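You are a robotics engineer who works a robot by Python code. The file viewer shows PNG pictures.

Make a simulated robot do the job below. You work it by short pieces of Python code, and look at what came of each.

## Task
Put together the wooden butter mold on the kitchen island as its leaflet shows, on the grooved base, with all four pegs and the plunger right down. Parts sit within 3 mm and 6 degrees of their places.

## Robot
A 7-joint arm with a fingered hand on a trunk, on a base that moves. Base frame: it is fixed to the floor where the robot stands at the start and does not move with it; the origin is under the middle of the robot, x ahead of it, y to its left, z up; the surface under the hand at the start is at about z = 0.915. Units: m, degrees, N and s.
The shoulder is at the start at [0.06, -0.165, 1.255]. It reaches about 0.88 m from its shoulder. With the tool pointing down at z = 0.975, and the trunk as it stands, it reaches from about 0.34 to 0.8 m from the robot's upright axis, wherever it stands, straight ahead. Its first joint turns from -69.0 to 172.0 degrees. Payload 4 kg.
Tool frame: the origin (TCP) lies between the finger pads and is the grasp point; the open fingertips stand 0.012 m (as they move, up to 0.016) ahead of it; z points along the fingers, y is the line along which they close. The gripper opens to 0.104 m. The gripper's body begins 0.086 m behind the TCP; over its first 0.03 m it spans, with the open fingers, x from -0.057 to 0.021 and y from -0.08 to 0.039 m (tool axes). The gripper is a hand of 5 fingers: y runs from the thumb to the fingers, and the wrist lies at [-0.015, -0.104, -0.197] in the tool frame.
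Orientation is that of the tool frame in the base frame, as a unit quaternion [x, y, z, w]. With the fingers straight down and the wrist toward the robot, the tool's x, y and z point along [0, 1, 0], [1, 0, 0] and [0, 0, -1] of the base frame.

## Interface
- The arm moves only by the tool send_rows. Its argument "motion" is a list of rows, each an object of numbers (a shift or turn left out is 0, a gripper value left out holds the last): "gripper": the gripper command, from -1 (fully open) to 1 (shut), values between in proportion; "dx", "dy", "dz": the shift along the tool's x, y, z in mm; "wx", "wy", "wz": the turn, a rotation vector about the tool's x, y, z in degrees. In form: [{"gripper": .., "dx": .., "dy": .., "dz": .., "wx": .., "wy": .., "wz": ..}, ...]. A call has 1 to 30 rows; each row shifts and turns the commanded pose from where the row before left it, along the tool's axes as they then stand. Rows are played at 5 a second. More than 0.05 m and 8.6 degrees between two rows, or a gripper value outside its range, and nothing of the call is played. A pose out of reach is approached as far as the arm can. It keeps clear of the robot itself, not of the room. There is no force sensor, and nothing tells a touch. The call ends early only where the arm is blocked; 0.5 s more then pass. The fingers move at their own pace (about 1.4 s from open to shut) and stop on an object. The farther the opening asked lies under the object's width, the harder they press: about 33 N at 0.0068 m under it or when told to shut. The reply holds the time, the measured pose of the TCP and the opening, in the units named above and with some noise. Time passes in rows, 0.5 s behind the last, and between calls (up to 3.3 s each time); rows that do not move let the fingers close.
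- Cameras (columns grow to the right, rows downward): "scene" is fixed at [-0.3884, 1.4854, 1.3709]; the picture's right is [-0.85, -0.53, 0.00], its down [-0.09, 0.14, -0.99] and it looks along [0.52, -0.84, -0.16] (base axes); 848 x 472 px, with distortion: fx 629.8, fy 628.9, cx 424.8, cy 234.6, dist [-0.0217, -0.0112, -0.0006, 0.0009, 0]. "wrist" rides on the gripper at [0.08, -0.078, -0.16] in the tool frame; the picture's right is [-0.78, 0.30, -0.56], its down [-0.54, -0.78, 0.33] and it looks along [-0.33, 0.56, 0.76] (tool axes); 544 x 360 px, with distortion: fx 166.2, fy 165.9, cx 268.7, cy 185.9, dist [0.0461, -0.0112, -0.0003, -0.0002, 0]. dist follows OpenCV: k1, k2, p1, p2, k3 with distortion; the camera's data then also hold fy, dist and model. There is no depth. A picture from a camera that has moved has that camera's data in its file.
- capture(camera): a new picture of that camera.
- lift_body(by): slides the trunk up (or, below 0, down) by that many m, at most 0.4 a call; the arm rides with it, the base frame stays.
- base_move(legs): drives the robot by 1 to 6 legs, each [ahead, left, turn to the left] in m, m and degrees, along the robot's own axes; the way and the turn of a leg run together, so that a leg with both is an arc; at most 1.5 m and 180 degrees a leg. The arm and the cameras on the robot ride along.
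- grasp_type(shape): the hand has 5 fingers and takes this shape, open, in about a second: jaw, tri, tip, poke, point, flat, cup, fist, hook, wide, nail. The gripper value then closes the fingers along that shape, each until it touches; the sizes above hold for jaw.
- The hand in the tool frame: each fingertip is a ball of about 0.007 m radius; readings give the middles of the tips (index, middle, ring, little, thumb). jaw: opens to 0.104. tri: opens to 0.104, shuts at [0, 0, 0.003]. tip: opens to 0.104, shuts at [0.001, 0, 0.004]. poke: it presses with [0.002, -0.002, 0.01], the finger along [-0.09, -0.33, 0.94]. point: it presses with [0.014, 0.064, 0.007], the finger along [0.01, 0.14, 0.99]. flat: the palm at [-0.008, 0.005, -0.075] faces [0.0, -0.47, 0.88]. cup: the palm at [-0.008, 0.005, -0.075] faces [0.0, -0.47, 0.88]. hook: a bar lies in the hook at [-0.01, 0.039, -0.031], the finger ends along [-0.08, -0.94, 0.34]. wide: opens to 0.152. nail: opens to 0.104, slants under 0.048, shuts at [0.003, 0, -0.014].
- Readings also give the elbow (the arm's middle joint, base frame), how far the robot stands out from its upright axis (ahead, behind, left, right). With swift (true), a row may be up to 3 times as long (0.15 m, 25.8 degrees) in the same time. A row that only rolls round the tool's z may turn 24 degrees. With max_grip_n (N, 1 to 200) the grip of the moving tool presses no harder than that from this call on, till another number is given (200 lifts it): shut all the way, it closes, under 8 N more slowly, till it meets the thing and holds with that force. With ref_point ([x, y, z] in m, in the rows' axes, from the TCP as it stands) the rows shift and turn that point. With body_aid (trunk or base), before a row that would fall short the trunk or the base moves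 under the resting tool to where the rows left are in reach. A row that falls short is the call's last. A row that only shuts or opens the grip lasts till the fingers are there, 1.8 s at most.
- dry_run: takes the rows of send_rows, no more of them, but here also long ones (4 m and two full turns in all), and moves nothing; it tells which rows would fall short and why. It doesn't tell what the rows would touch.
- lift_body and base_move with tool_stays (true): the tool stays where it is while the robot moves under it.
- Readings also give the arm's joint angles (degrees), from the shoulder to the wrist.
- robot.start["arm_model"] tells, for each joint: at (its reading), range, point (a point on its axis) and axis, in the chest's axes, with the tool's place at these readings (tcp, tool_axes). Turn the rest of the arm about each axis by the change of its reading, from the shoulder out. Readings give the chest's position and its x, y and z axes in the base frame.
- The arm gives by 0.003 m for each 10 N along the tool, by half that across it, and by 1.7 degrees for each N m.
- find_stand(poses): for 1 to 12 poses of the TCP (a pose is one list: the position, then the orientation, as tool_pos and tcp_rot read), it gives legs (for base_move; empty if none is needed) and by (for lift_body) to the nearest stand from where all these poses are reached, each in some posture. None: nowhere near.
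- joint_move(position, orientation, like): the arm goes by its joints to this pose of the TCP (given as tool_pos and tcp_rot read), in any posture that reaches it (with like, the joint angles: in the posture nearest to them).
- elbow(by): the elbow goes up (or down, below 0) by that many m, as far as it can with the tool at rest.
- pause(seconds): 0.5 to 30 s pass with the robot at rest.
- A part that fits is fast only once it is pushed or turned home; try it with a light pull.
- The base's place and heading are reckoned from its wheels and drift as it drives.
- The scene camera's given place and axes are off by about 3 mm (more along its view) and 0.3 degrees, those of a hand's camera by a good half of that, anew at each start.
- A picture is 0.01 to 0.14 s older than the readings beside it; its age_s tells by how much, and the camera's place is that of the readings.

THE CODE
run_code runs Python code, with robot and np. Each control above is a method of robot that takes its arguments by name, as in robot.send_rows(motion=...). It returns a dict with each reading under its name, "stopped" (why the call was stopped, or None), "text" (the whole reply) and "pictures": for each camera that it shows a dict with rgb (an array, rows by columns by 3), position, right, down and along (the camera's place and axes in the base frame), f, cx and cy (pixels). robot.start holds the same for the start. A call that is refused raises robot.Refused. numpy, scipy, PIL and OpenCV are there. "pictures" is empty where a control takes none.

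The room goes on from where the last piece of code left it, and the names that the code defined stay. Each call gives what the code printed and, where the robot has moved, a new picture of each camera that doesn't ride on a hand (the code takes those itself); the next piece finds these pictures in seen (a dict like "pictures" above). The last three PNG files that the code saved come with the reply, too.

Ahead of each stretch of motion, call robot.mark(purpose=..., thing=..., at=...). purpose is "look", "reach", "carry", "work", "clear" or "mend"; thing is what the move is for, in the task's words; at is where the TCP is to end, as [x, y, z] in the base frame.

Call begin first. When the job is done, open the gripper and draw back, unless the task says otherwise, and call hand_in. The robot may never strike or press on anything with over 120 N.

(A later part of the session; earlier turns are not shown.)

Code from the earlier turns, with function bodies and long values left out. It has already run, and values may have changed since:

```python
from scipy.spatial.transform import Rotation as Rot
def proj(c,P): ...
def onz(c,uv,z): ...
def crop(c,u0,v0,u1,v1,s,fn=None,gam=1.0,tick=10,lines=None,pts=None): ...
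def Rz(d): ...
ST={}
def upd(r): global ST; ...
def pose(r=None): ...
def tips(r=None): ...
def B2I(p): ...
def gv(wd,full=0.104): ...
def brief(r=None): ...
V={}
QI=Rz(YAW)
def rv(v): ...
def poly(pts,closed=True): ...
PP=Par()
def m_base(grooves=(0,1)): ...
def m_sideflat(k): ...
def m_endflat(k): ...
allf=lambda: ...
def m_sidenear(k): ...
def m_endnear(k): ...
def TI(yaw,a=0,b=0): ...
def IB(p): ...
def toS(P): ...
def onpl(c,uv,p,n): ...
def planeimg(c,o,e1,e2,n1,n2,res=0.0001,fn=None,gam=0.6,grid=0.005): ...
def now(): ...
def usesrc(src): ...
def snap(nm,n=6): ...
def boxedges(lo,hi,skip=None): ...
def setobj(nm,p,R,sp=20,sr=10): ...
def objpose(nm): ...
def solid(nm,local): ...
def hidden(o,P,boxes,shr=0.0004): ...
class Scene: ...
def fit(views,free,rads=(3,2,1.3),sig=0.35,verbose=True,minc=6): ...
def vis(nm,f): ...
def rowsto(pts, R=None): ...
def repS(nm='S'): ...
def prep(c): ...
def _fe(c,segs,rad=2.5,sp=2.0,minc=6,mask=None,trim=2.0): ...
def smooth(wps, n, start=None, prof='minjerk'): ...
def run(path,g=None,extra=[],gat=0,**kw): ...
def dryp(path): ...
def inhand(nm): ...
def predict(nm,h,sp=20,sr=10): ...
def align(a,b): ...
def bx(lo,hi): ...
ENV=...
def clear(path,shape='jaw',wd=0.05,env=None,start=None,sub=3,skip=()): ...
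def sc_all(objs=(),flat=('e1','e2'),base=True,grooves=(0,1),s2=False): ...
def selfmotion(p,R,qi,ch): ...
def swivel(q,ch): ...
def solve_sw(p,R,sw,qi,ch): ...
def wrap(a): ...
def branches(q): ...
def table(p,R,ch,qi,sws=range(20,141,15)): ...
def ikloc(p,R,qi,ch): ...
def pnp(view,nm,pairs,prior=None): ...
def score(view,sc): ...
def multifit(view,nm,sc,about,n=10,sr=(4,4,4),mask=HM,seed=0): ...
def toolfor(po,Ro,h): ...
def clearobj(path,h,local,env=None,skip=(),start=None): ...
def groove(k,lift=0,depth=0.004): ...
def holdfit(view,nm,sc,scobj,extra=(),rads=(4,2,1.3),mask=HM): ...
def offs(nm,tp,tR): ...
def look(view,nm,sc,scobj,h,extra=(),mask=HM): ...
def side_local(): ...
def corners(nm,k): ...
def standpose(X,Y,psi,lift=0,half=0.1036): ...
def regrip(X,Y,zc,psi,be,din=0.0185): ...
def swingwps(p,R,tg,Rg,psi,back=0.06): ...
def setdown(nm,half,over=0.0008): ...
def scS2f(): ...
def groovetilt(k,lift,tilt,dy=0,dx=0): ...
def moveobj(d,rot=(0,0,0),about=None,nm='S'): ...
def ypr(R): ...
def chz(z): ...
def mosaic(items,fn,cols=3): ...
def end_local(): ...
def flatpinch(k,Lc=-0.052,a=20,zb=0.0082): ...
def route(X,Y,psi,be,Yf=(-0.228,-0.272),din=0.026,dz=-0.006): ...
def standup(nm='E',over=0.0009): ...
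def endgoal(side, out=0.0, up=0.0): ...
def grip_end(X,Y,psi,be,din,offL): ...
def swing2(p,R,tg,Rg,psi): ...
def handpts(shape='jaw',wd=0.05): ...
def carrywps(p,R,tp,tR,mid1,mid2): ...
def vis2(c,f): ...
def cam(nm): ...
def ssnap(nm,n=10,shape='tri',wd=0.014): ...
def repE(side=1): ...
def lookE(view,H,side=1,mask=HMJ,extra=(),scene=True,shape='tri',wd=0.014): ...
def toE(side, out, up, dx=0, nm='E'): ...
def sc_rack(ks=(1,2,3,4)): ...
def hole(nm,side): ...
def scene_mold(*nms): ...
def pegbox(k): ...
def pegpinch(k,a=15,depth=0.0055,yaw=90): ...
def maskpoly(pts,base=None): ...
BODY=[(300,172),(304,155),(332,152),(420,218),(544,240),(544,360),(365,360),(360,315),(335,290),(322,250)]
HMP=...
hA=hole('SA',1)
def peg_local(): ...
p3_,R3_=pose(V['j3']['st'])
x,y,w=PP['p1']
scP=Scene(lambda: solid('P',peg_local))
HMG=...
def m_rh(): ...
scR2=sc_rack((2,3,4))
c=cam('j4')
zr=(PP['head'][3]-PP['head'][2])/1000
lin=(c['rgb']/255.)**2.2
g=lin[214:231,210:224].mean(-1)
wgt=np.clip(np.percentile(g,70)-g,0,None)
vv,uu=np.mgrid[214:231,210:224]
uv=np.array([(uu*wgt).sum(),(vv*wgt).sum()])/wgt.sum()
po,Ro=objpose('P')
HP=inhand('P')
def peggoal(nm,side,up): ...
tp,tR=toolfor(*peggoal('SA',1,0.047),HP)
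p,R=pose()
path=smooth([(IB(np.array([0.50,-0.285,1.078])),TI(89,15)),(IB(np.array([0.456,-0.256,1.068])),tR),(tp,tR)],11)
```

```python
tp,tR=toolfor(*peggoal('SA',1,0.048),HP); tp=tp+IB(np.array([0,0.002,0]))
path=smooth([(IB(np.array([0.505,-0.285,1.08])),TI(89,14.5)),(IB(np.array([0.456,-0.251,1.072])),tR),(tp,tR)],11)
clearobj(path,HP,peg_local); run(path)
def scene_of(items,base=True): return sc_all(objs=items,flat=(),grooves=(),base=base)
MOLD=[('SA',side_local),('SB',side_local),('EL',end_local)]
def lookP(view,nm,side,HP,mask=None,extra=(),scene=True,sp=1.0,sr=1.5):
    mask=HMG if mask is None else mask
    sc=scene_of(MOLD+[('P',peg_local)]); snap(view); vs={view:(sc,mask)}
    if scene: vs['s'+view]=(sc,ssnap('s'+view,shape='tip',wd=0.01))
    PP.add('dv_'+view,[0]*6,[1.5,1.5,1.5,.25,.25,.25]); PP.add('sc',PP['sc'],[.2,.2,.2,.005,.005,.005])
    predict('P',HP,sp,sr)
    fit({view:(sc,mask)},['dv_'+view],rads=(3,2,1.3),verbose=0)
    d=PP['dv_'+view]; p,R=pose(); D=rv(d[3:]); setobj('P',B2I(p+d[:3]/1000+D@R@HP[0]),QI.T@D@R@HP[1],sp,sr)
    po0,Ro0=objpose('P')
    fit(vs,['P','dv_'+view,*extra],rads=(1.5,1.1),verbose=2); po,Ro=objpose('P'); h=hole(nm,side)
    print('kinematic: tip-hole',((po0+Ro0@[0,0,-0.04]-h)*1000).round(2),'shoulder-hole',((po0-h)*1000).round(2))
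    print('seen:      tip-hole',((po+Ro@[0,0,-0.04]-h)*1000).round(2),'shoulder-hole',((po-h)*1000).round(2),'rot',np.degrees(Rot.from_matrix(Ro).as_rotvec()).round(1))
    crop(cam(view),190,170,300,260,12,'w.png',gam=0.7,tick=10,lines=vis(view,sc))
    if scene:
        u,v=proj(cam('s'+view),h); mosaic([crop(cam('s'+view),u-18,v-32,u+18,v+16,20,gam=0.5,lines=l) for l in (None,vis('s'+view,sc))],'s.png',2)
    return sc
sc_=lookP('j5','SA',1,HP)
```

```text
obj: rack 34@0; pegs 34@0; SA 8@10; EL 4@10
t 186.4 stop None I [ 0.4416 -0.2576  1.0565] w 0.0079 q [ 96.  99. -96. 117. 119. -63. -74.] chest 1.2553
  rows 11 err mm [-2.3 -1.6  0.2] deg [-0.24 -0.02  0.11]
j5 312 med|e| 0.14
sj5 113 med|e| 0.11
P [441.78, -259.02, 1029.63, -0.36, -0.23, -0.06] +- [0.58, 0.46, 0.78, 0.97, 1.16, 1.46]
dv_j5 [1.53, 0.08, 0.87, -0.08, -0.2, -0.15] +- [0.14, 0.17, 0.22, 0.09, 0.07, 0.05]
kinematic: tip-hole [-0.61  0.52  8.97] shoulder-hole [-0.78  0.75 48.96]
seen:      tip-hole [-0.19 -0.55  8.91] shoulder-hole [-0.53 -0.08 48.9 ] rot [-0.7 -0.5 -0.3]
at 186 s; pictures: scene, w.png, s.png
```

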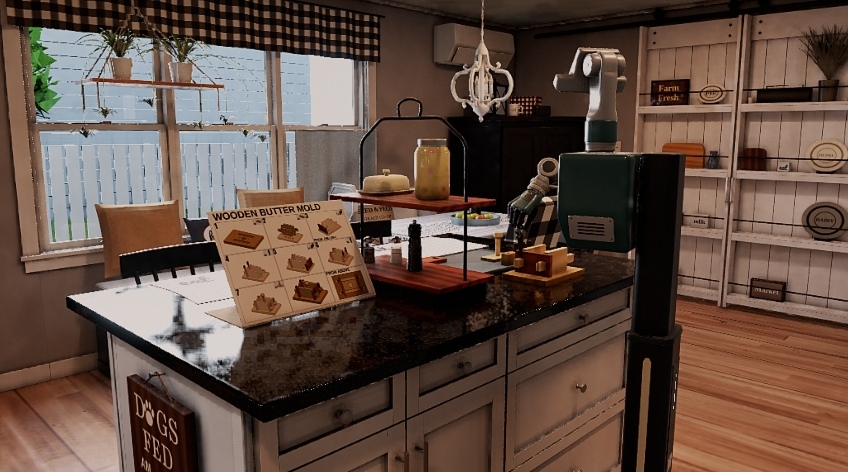

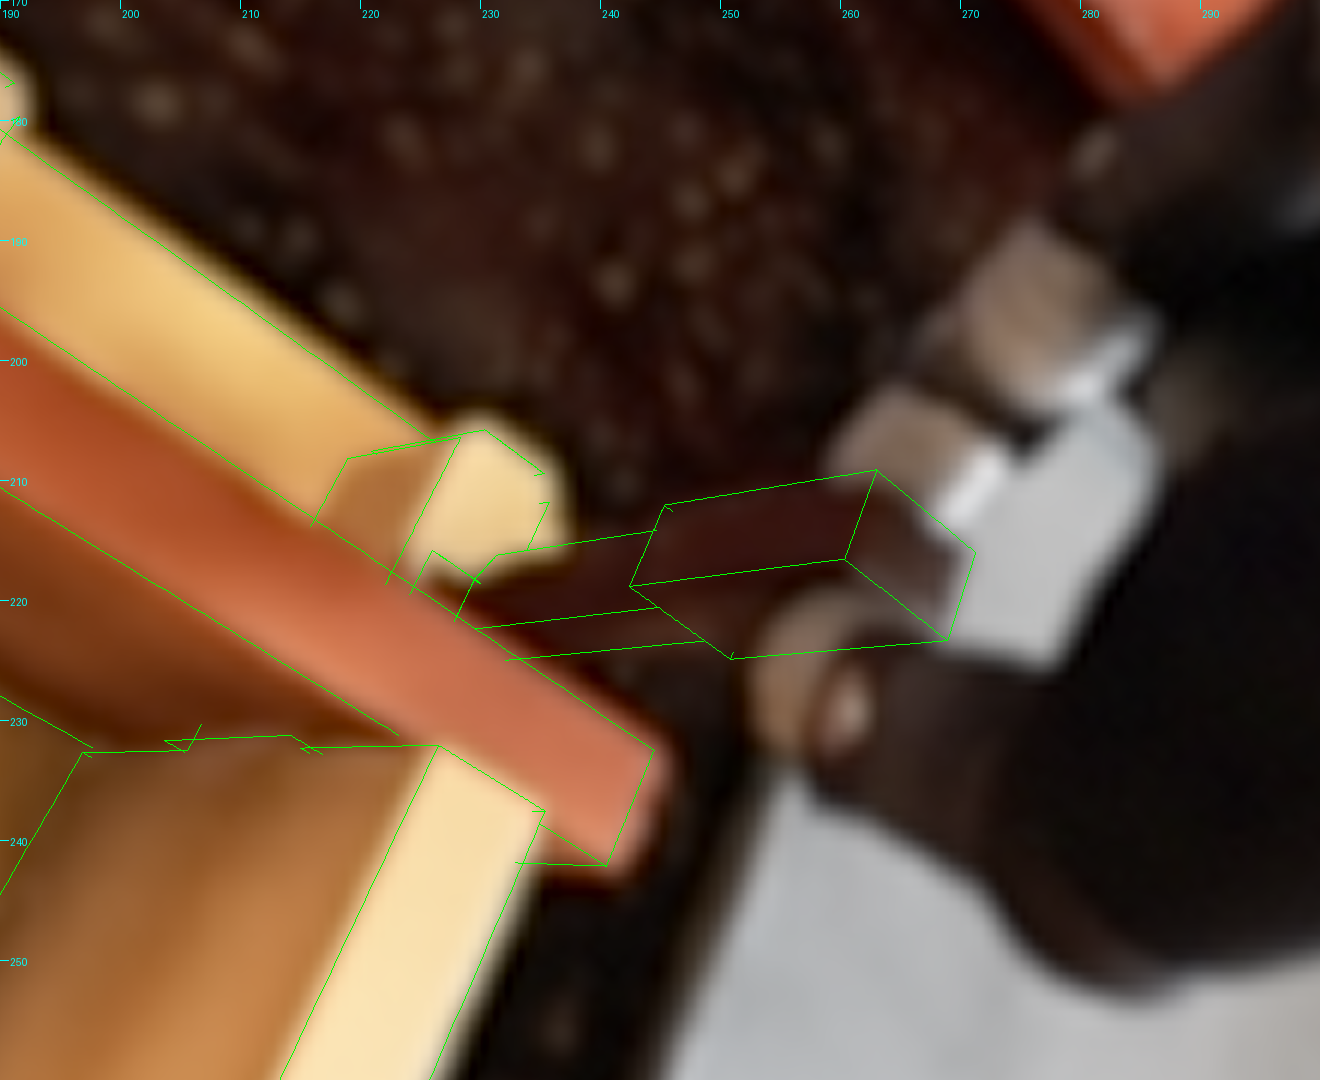

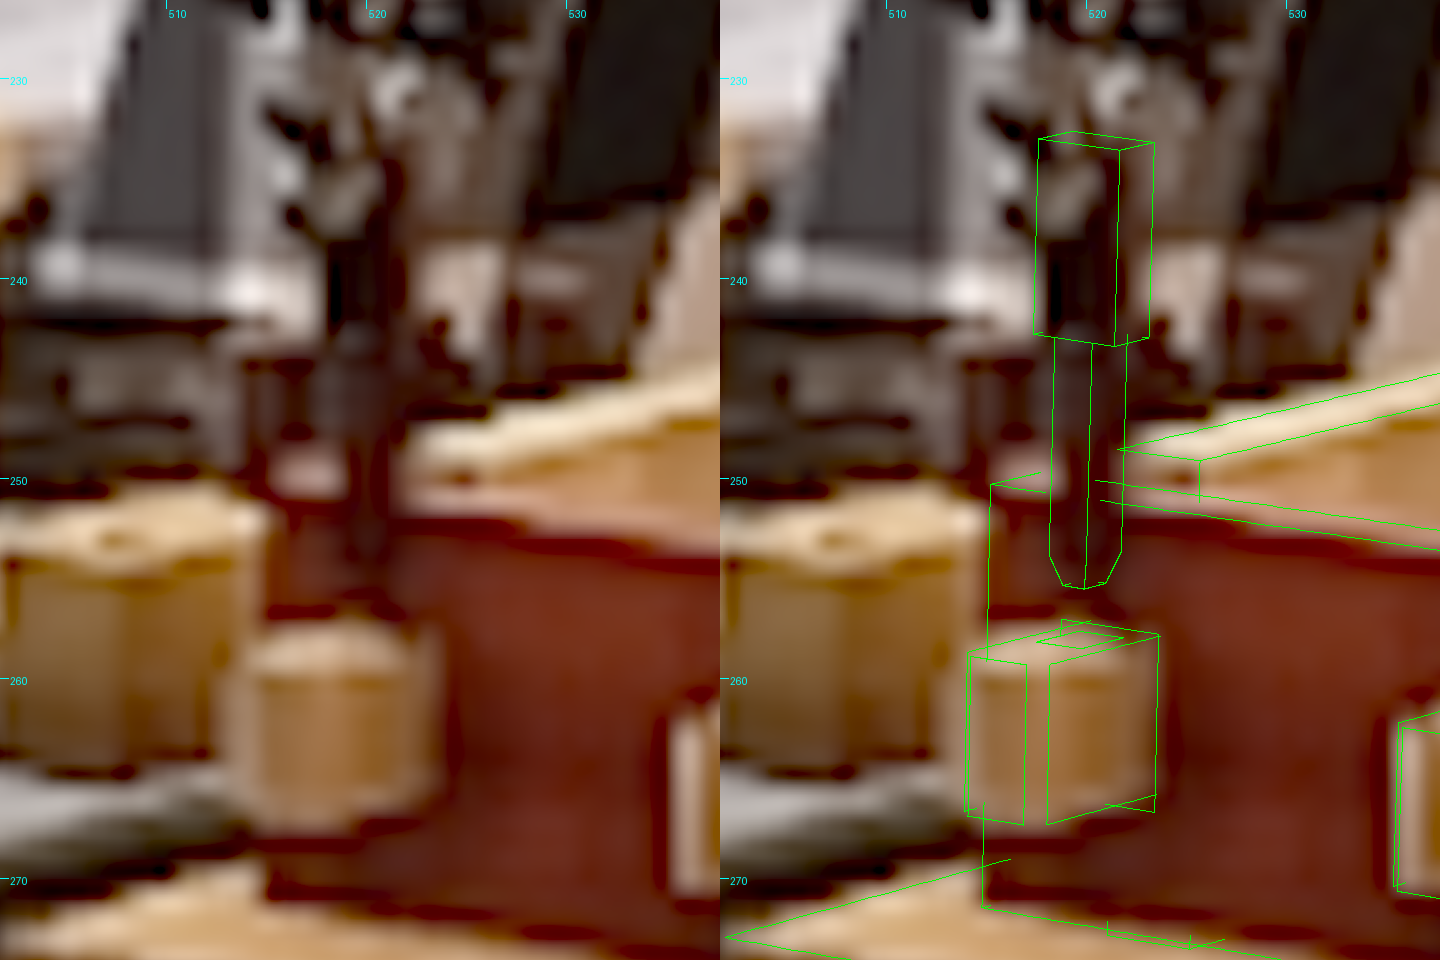

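```python
HP=inhand('P') if False else HP
p,R=pose(); robot.mark(purpose='work',thing='first peg into its hole',at=(p-[0,0,0.043]).tolist())
run(smooth([(p+IB(np.array([0.0003,0,-0.022])),R)],6))
sc_=lookP('j6','SA',1,HP)
```

```text
t 187.8 stop None I [ 0.4433 -0.2547  1.0351] w 0.0082 q [ 94.  98. -98. 116. 118. -60. -76.] chest 1.2553
  rows 6 err mm [1.4 2.9 0.6] deg [-0.14  0.1   0.1 ]
j6 291 med|e| 0.16
sj6 112 med|e| 0.12
P [441.9, -257.49, 1007.35, -0.6, -0.21, -0.27] +- [0.68, 0.56, 0.8, 1.05, 1.17, 1.48]
dv_j6 [-0.07, -1.01, 0.07, -0.05, -0.07, -0.13] +- [0.12, 0.15, 0.22, 0.09, 0.07, 0.05]
kinematic: tip-hole [ -0.51   1.8  -13.17] shoulder-hole [-0.52  2.1  26.83]
seen:      tip-hole [ -0.26   0.74 -13.38] shoulder-hole [-0.42  1.45 26.62] rot [-1.  -0.2 -0.4]
at 188 s; pictures: scene, w.png, s.png
```

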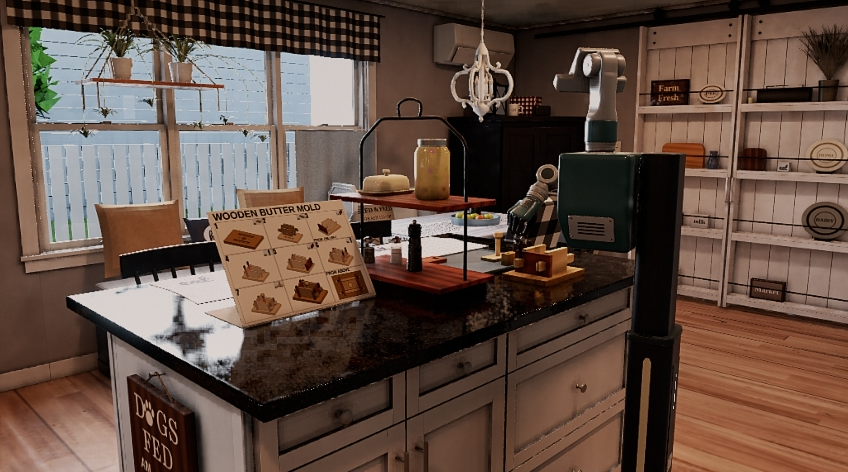

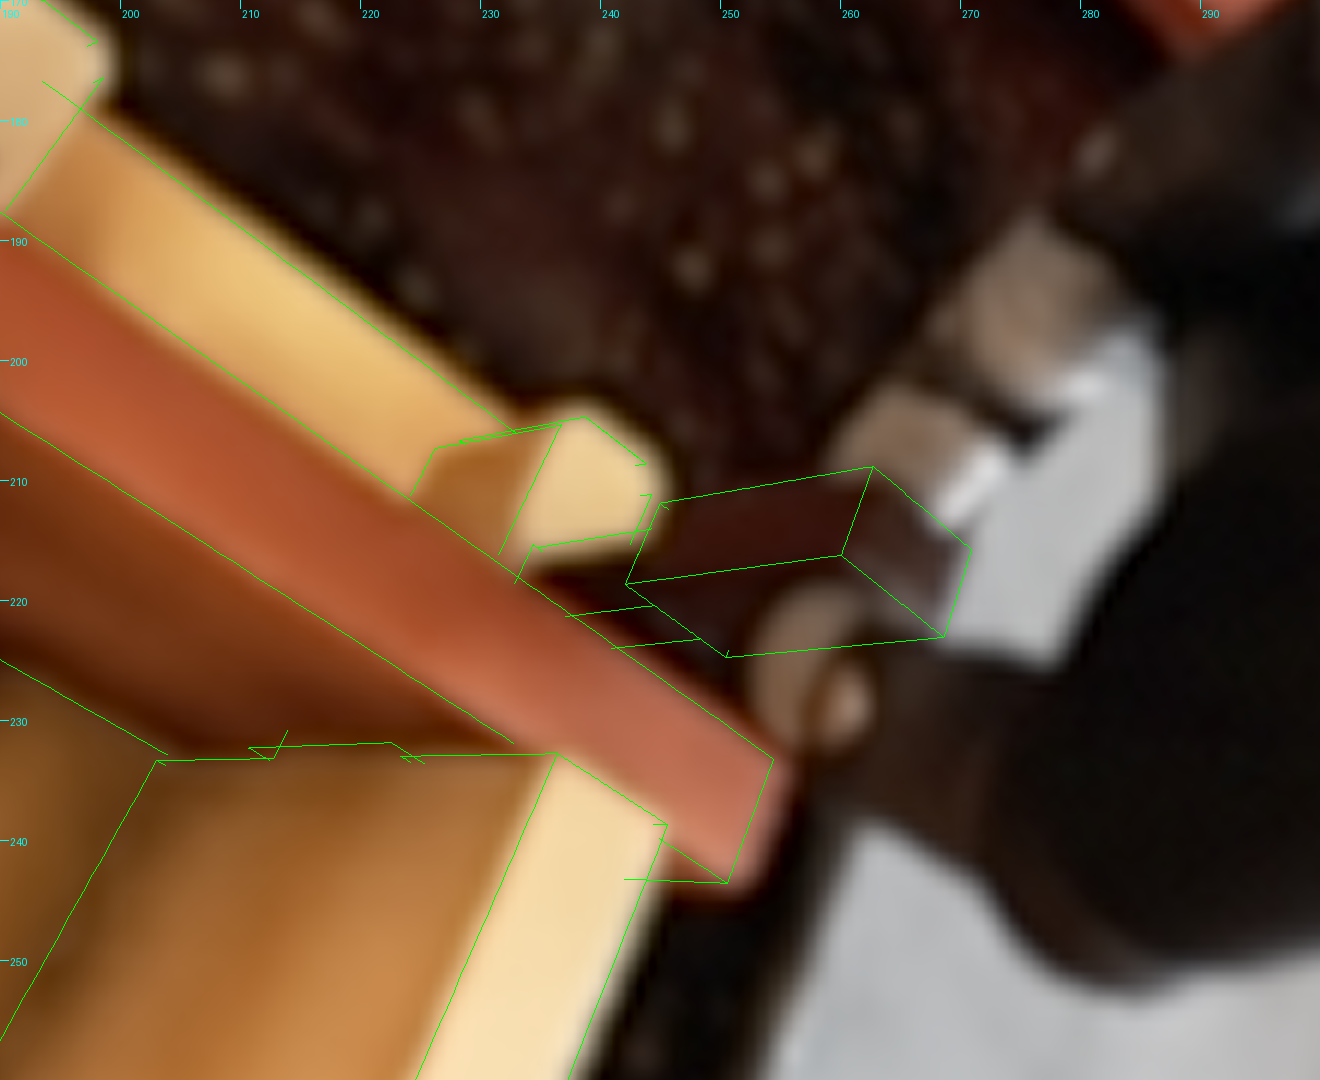

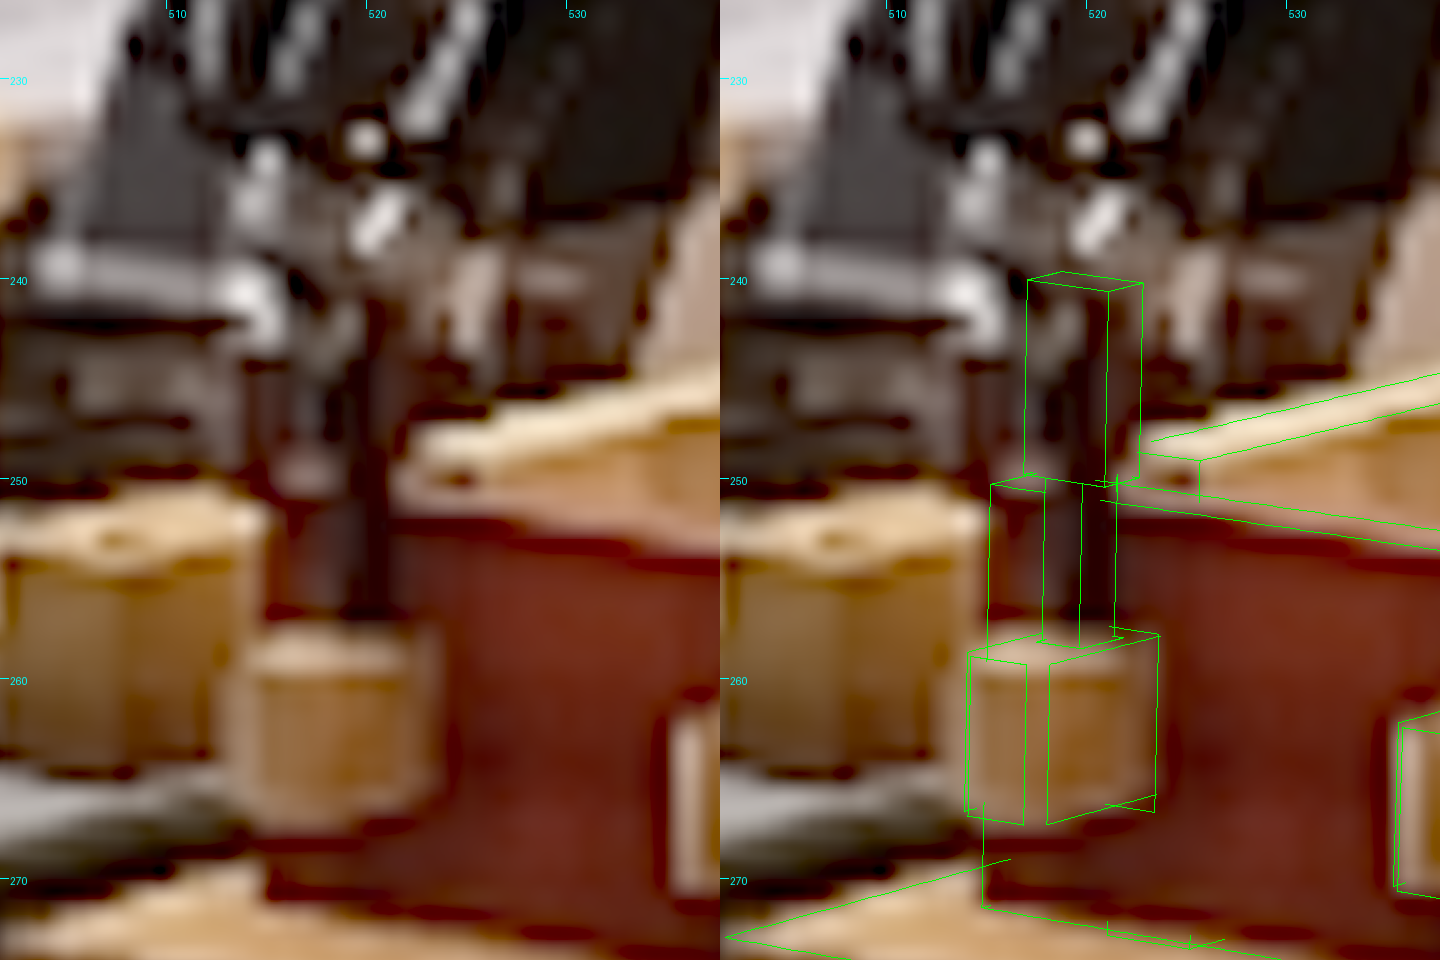

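```python
p,R=pose(); path=smooth([(p+IB(np.array([0.0002,-0.0012,-0.0195])),R)],5); clear(path,'tip',0.02,skip=('base','counter'))
upd(robot.send_rows(motion=rowsto(path)+[{},{'gripper':gv(0.02)},{}])); brief(); print(B2I(tips())[[0,4]].round(4))
def checkpeg(view,nm,side,name,mask=HMP,wd=0.02):
    setobj(name,*peggoal(nm,side,0.0),0.7,1.0); PP.sig[name][2]=4
    sc=scene_of(MOLD+[(name,peg_local)]); snap(view); ssnap('s'+view,shape='tip',wd=wd)
    PP.add('dv_'+view,[0]*6,[1.5,1.5,1.5,.25,.25,.25])
    fit({view:(scene_of(MOLD),mask)},['dv_'+view],rads=(3,2,1.3),verbose=0)
    fit({view:(sc,mask),'s'+view:(sc,V['s'+view]['mask'])},[name,'dv_'+view],rads=(2.5,1.5,1.1),verbose=2); h=hole(nm,side); print('shoulder-hole',((objpose(name)[0]-h)*1000).round(2))
    u,v=proj(cam(view),h+[0,0,0.02]); crop(cam(view),u-55,v-45,u+55,v+45,11,'w.png',gam=0.6,tick=10,lines=vis(view,sc))
    u,v=proj(cam('s'+view),h); mosaic([crop(cam('s'+view),u-18,v-28,u+18,v+18,20,gam=0.5,lines=l) for l in (None,vis('s'+view,sc))],'s.png',2)
checkpeg('j7','SA',1,'P1')
```

```text
SA 2@4[0.0, -0.017, 0.003]; EL 4@4[0.0, -0.017, 0.003]
t 190.3 stop None I [ 0.4435 -0.2554  1.0158] w 0.023 q [  92.   98. -100.  116.  118.  -57.  -78.] chest 1.2556
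[[ 0.4444 -0.2394  1.0132]
 [ 0.4436 -0.2728  1.0141]]
j7 276 med|e| 0.15
sj7 110 med|e| 0.13
P1 [442.18, -259.1, 979.27, 0.26, -0.01, 0.08] +- [0.56, 0.47, 0.97, 0.84, 0.93, 0.98]
dv_j7 [0.39, -0.99, 0.4, -0.12, -0.21, -0.18] +- [0.1, 0.12, 0.2, 0.09, 0.06, 0.05]
shoulder-hole [-0.14 -0.16 -1.46]
at 190 s; pictures: scene, w.png, s.png
```

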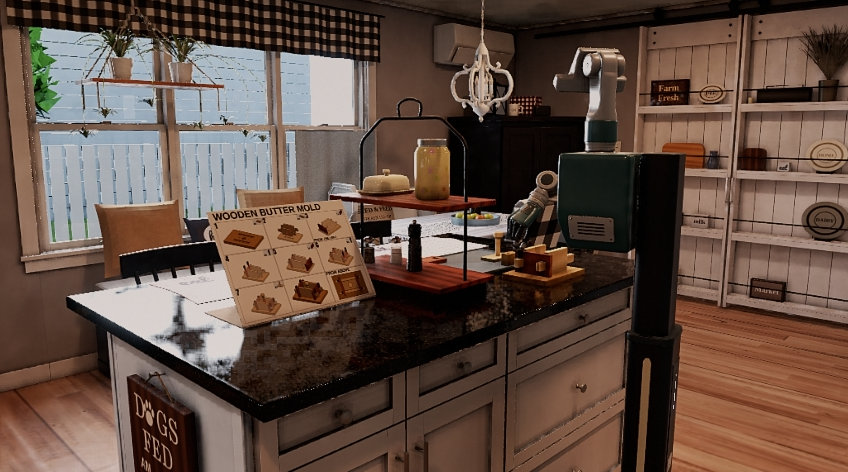

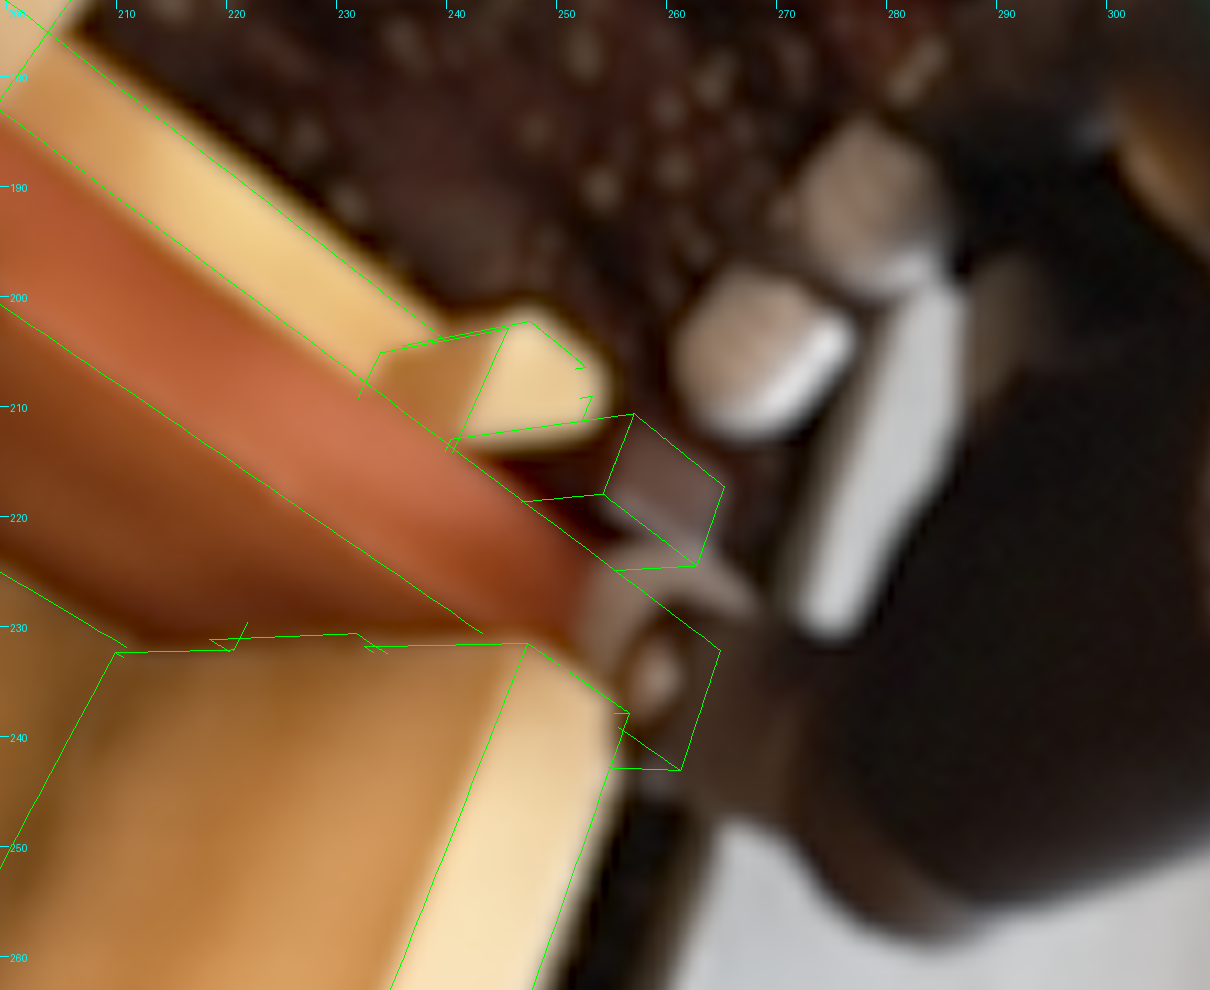

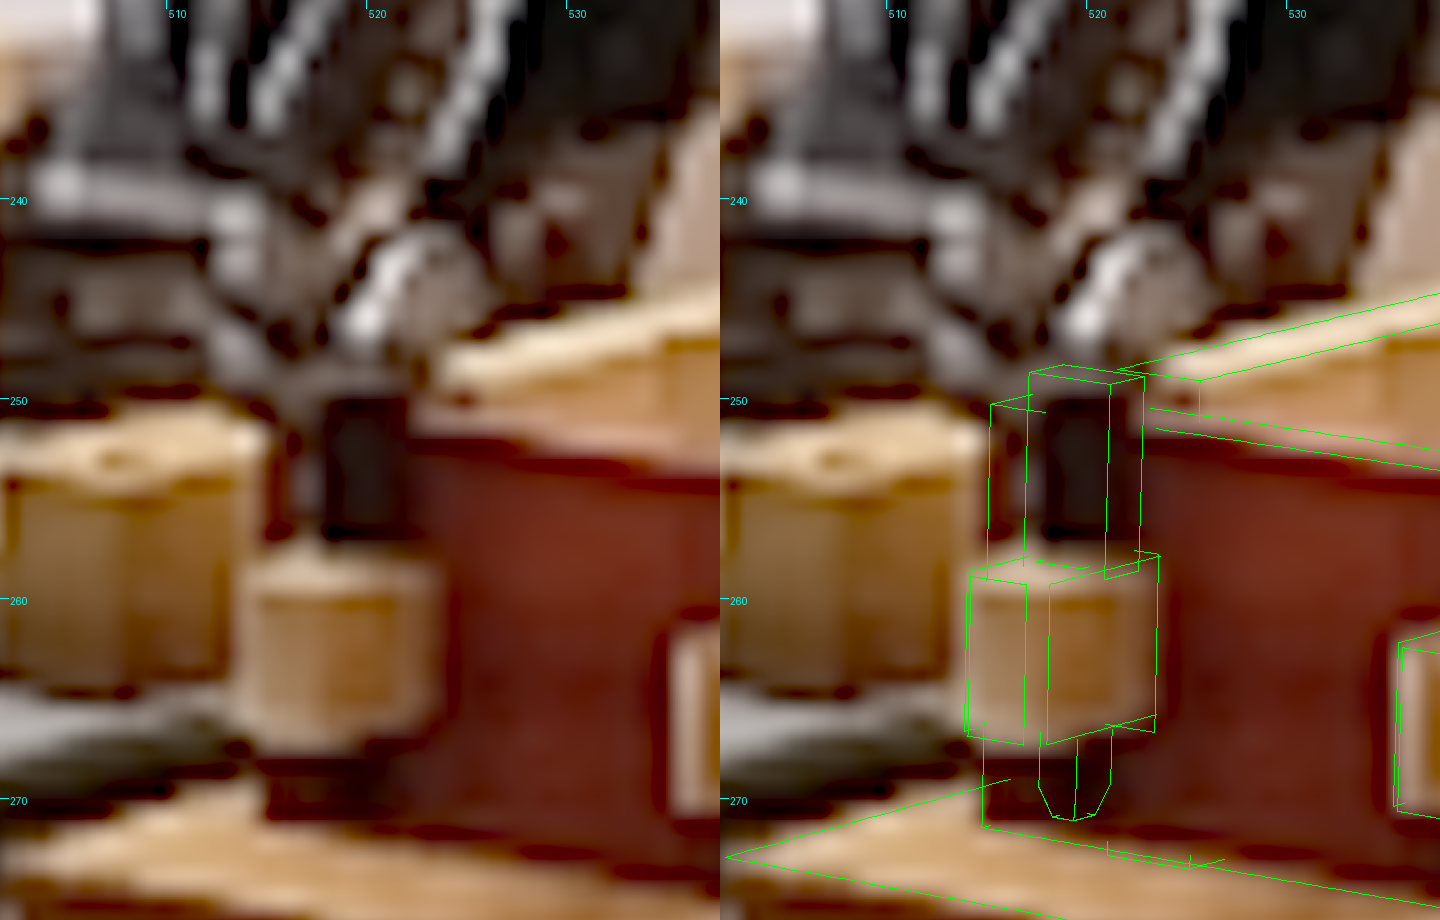

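```python
MOLD.append(('P1',peg_local)); ENV['P1']=solid('P1',peg_local)[1]; ENV['pegs']=[pegbox(k) for k in (3,4)]
def topeg(k,rest,view,a=15,via=None,yaw=90,n=11,g=None):
    pk,Rk=pegpinch(k,a=a,yaw=yaw); p,R=pose()
    w=[(p+[0,0,0.02],R)]+(via or [])+[(pk+IB(np.array([-0.015,0.015,0.042])),Rk),(pk+[0,0,0.02],Rk)]
    path=smooth(w,n); clear(path[2:],'tip',0.023,start=path[1]); clear([(pk,Rk)],'tip',0.023,start=path[-1])
    r=robot.dry_run(motion=rowsto(path+[(pk,Rk)])); print(r['text'][:60]); assert 'every row is in reach' in r['text']
    robot.mark(purpose='reach',thing='peg',at=pk.tolist()); run(path,g=g,gat=2)
    snap(view); PP.add('dv_'+view,[0]*6,[1.5,1.5,1.5,.1,.1,.1]); sc=sc_rack(rest)
    fit({view:(sc,HMP)},['dv_'+view],rads=(3,2,1.3),verbose=2)
    crop(cam(view),180,170,310,320,8,'w.png',gam=0.7,lines=vis(view,sc),tick=20,pts=list(B2I(tips())[[0,4]]))
topeg(2,(2,3,4),'k1')
```

```text
rack 37@8; pegs 16@8; plunger 30@8; SA 18@0; EL 23@2; P1 15@1
tray 59@0; rack 17@0; pegs 8@0[0.0, -0.02, -0.01]; plunger 22@0
every row is in reach
fingertips at the last pose, as now be
t 192.8 stop None I [ 0.5714 -0.4277  1.0094] w 0.0214 q [  87.   82.  -96.   64.  133.  -75. -108.] chest 1.2569
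  rows 11 err mm [-0.  -3.  -2.2] deg [0.31 0.1  0.17]
k1 70 med|e| 0.39
dv_k1 [0.95, 0.01, 0.17, 0.01, -0.01, -0.03] +- [0.37, 0.13, 0.52, 0.1, 0.1, 0.1]
at 193 s; pictures: scene, w.png
```

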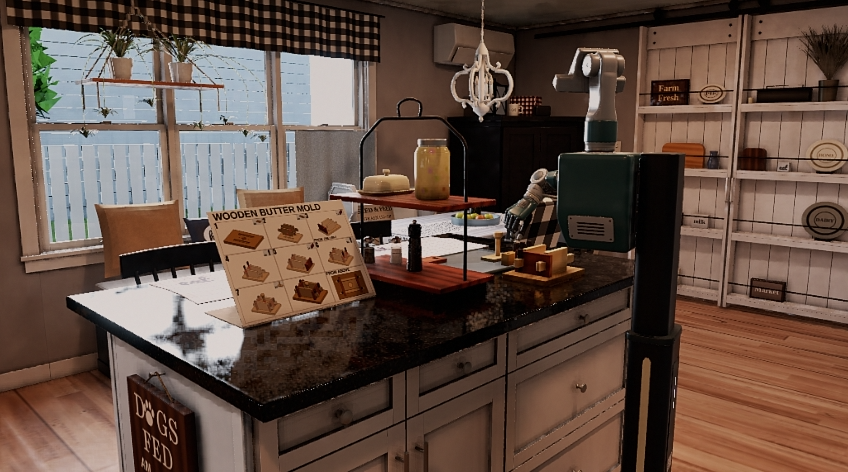

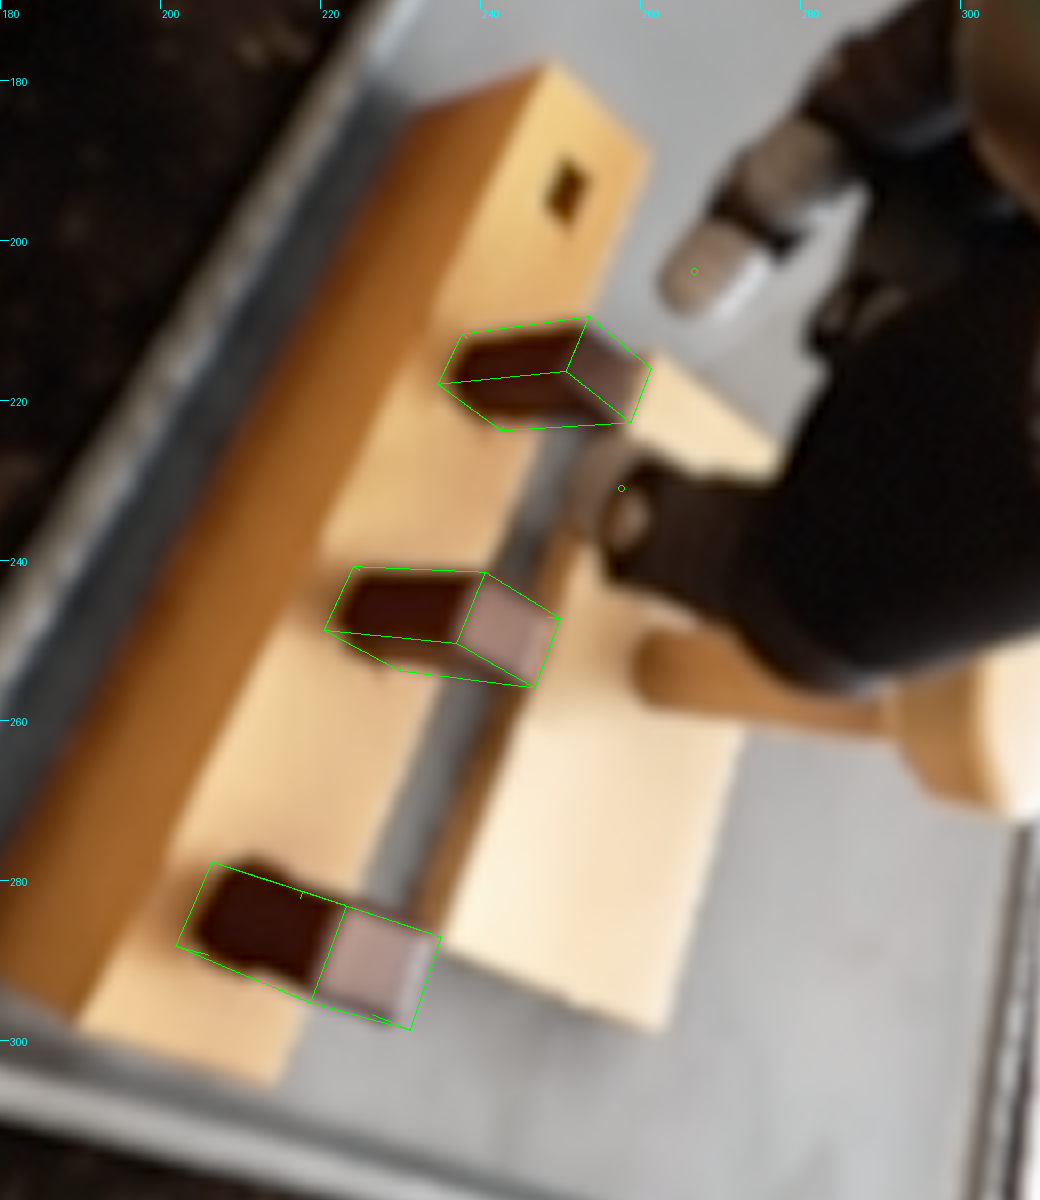

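```python
def pinchpeg(k,view,view2,rest,a=15,yaw=90,depth=0.0062):
    pk,Rk=pegpinch(k,a=a,yaw=yaw,depth=depth); pk=pk-PP['dv_'+view][:3]/1000; p,R=pose()
    d=pk-p; d[:2]*=0.72
    upd(robot.send_rows(motion=rowsto(smooth([(p+d,Rk)],4))+[{},{'gripper':1.0},{}],max_grip_n=8)); brief(); print(np.round(np.array(ST['fingertips'])*1000,1)[[0,4]])
    snap(view2); PP.add('dv_'+view2,[0]*6,[1,1,1,.1,.1,.1]); sc=sc_rack(rest)
    fit({view2:(sc,HMG)},['dv_'+view2],rads=(2,1.3),verbose=2)
    b=B2I(tips()+PP['dv_'+view2][:3]/1000)[[0,4]]*1000; x,y,w=PP['p%d'%k]; print('tips rel. head top',(b-[x,y,PP['head'][3]]).round(1))
    p,R=pose(); p=p+PP['dv_'+view2][:3]/1000
    crop(cam(view2),200,170,310,290,9,'w.png',gam=0.6,lines=vis(view2,sc),tick=20,pts=list(b/1000))
    return R.T@(IB(np.array([x,y,PP['head'][3]-PP['head'][2]])/1000)-p),R.T@QI@Rz(-2.8)
HP=pinchpeg(2,'k1','k2',(2,3,4)); print(HP[0])
```

```text
t 195.6 stop None I [ 0.5702 -0.4255  0.9916] w 0.0087 q [  84.   82.  -96.   66.  134.  -71. -109.] chest 1.2569
[[  1.5  11.    3.6]
 [ -0.2 -10.3   3.2]]
k2 59 med|e| 0.38
dv_k2 [1.07, 0.9, -0.92, 0.02, -0.0, -0.02] +- [0.46, 0.14, 0.56, 0.1, 0.1, 0.1]
tips rel. head top [[-1.1 12.2 -6.8]
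 [-0.8 -9.2 -5.9]]
[ 0.00617495 -0.0010754   0.02776194]
at 196 s; pictures: scene, w.png
```

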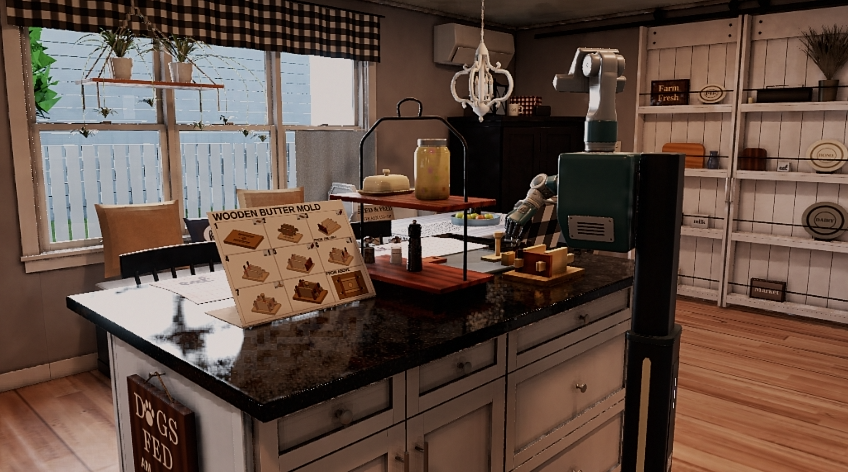

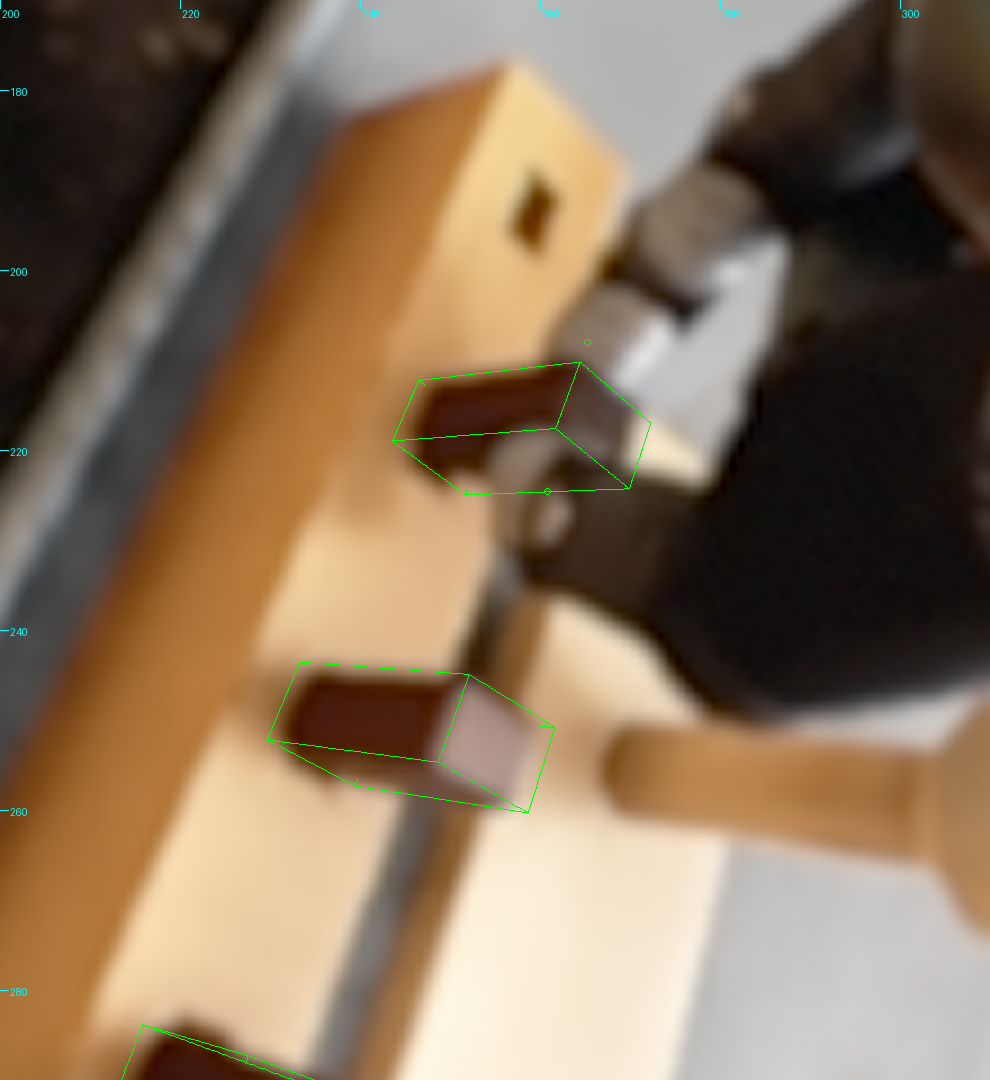

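```python
def liftpeg(view,HP,nm,side,up=0.085):
    p,R=pose(); robot.mark(purpose='carry',thing='peg',at=IB(hole(nm,side)+[0,0,0.03]).tolist())
    run(smooth([(p+[0,0,0.045],R),(p+IB(np.array([-0.006,0.006,up])),R)],8))
    snap(view); PP.add('dv_'+view,[0]*6,[1,1,1,.1,.1,.1]); predict('P',HP,1.0,2.0)
    po0,Ro0=objpose('P'); fit({view:(scP,HMG)},['P'],rads=(2.5,1.5,1.2),verbose=2); po,Ro=objpose('P'); print('tip change',((po+Ro@[0,0,-0.04]-po0-Ro0@[0,0,-0.04])*1000).round(2)); repS('P')
    crop(cam(view),215,195,285,240,18,'w.png',gam=1.0,tick=10,lines=vis(view,scP)); return inhand('P')
HP=liftpeg('k3',HP,'SB',1)
```

```text
t 197.5 stop None I [ 0.5657 -0.4191  1.078 ] w 0.0087 q [ 92.  84. -89.  70. 127. -81. -98.] chest 1.2569
  rows 8 err mm [1.5 0.4 1.4] deg [ 0.02 -0.11 -0.11]
k3 24 med|e| 0.39
P [566.06, -419.78, 1049.4, -0.83, 0.12, 0.36] +- [0.71, 0.46, 0.85, 1.1, 1.38, 1.9]
tip change [-0.97 -0.08 -0.19]
pos [ 0.5661 -0.4198  1.0494] 
U [ 0.999  -0.0445  0.0006] L [ 0.0445  0.9989 -0.0142] N [0.0001 0.0142 0.9999]
tips in board [[-0.8, 11.3, 24.9], [-8.2, -2.3, 87.1], [6.1, -5.0, 98.6], [16.2, -5.7, 106.3], [0.5, -10.0, 25.4]]
at 198 s; pictures: scene, w.png
```

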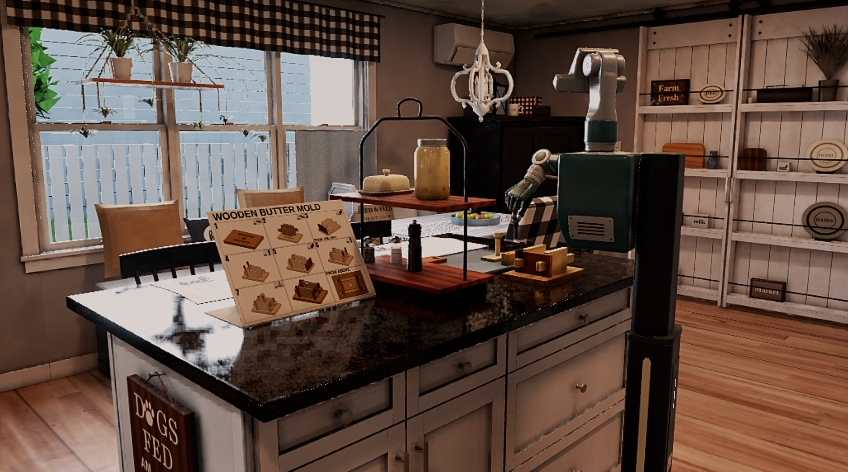

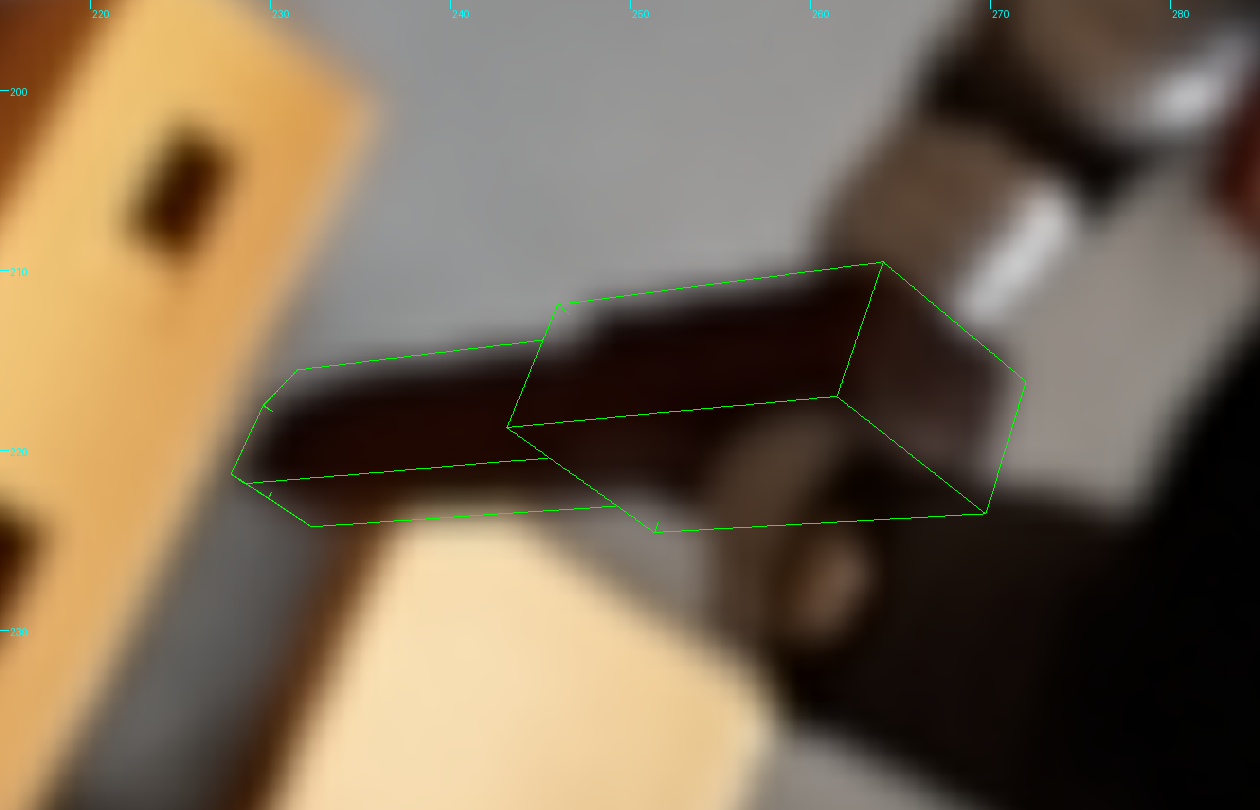

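```python
tp,tR=toolfor(*peggoal('SB',1,0.048),HP); tp=tp+IB(np.array([0,0.0012,0]))
path=smooth([(IB(np.array([0.48,-0.35,1.095])),TI(89,15)),(IB(np.array([0.372,-0.259,1.088])),tR),(tp+IB(np.array([0,0.001,0.012])),tR),(tp,tR)],13)
clearobj(path,HP,peg_local); clear(path,'tip',0.01); dryp(path+[(tp-[0,0,0.042],tR)]); run(path)
sc_=lookP('k4','SB',1,HP)
```

```text
obj: rack 47@0; pegs 44@0; SA 18@6; SB 8@12; EL 3@12; P1 34@7
SB 41@12; EL 45@12
every row is in reach

t 201.3 stop None I [ 0.3614 -0.2581  1.0569] w 0.0074 q [ 88. 114. -89. 130. 121. -61. -76.] chest 1.2533
  rows 13 err mm [-0.9 -1.2 -0.2] deg [0.31 0.11 0.48]
k4 286 med|e| 0.17
sk4 106 med|e| 0.13
P [361.99, -258.33, 1028.29, 0.91, 0.84, 0.71] +- [0.73, 0.51, 0.84, 0.93, 1.15, 1.41]
dv_k4 [-0.21, 0.45, -0.0, -0.0, -0.16, -0.04] +- [0.26, 0.25, 0.3, 0.13, 0.09, 0.09]
kinematic: tip-hole [-1.12  0.79  7.86] shoulder-hole [-1.16  0.54 47.86]
seen:      tip-hole [-1.26  0.95  7.83] shoulder-hole [-0.71  0.07 47.82] rot [1.3 0.8 1. ]
at 201 s; pictures: scene, w.png, s.png
```

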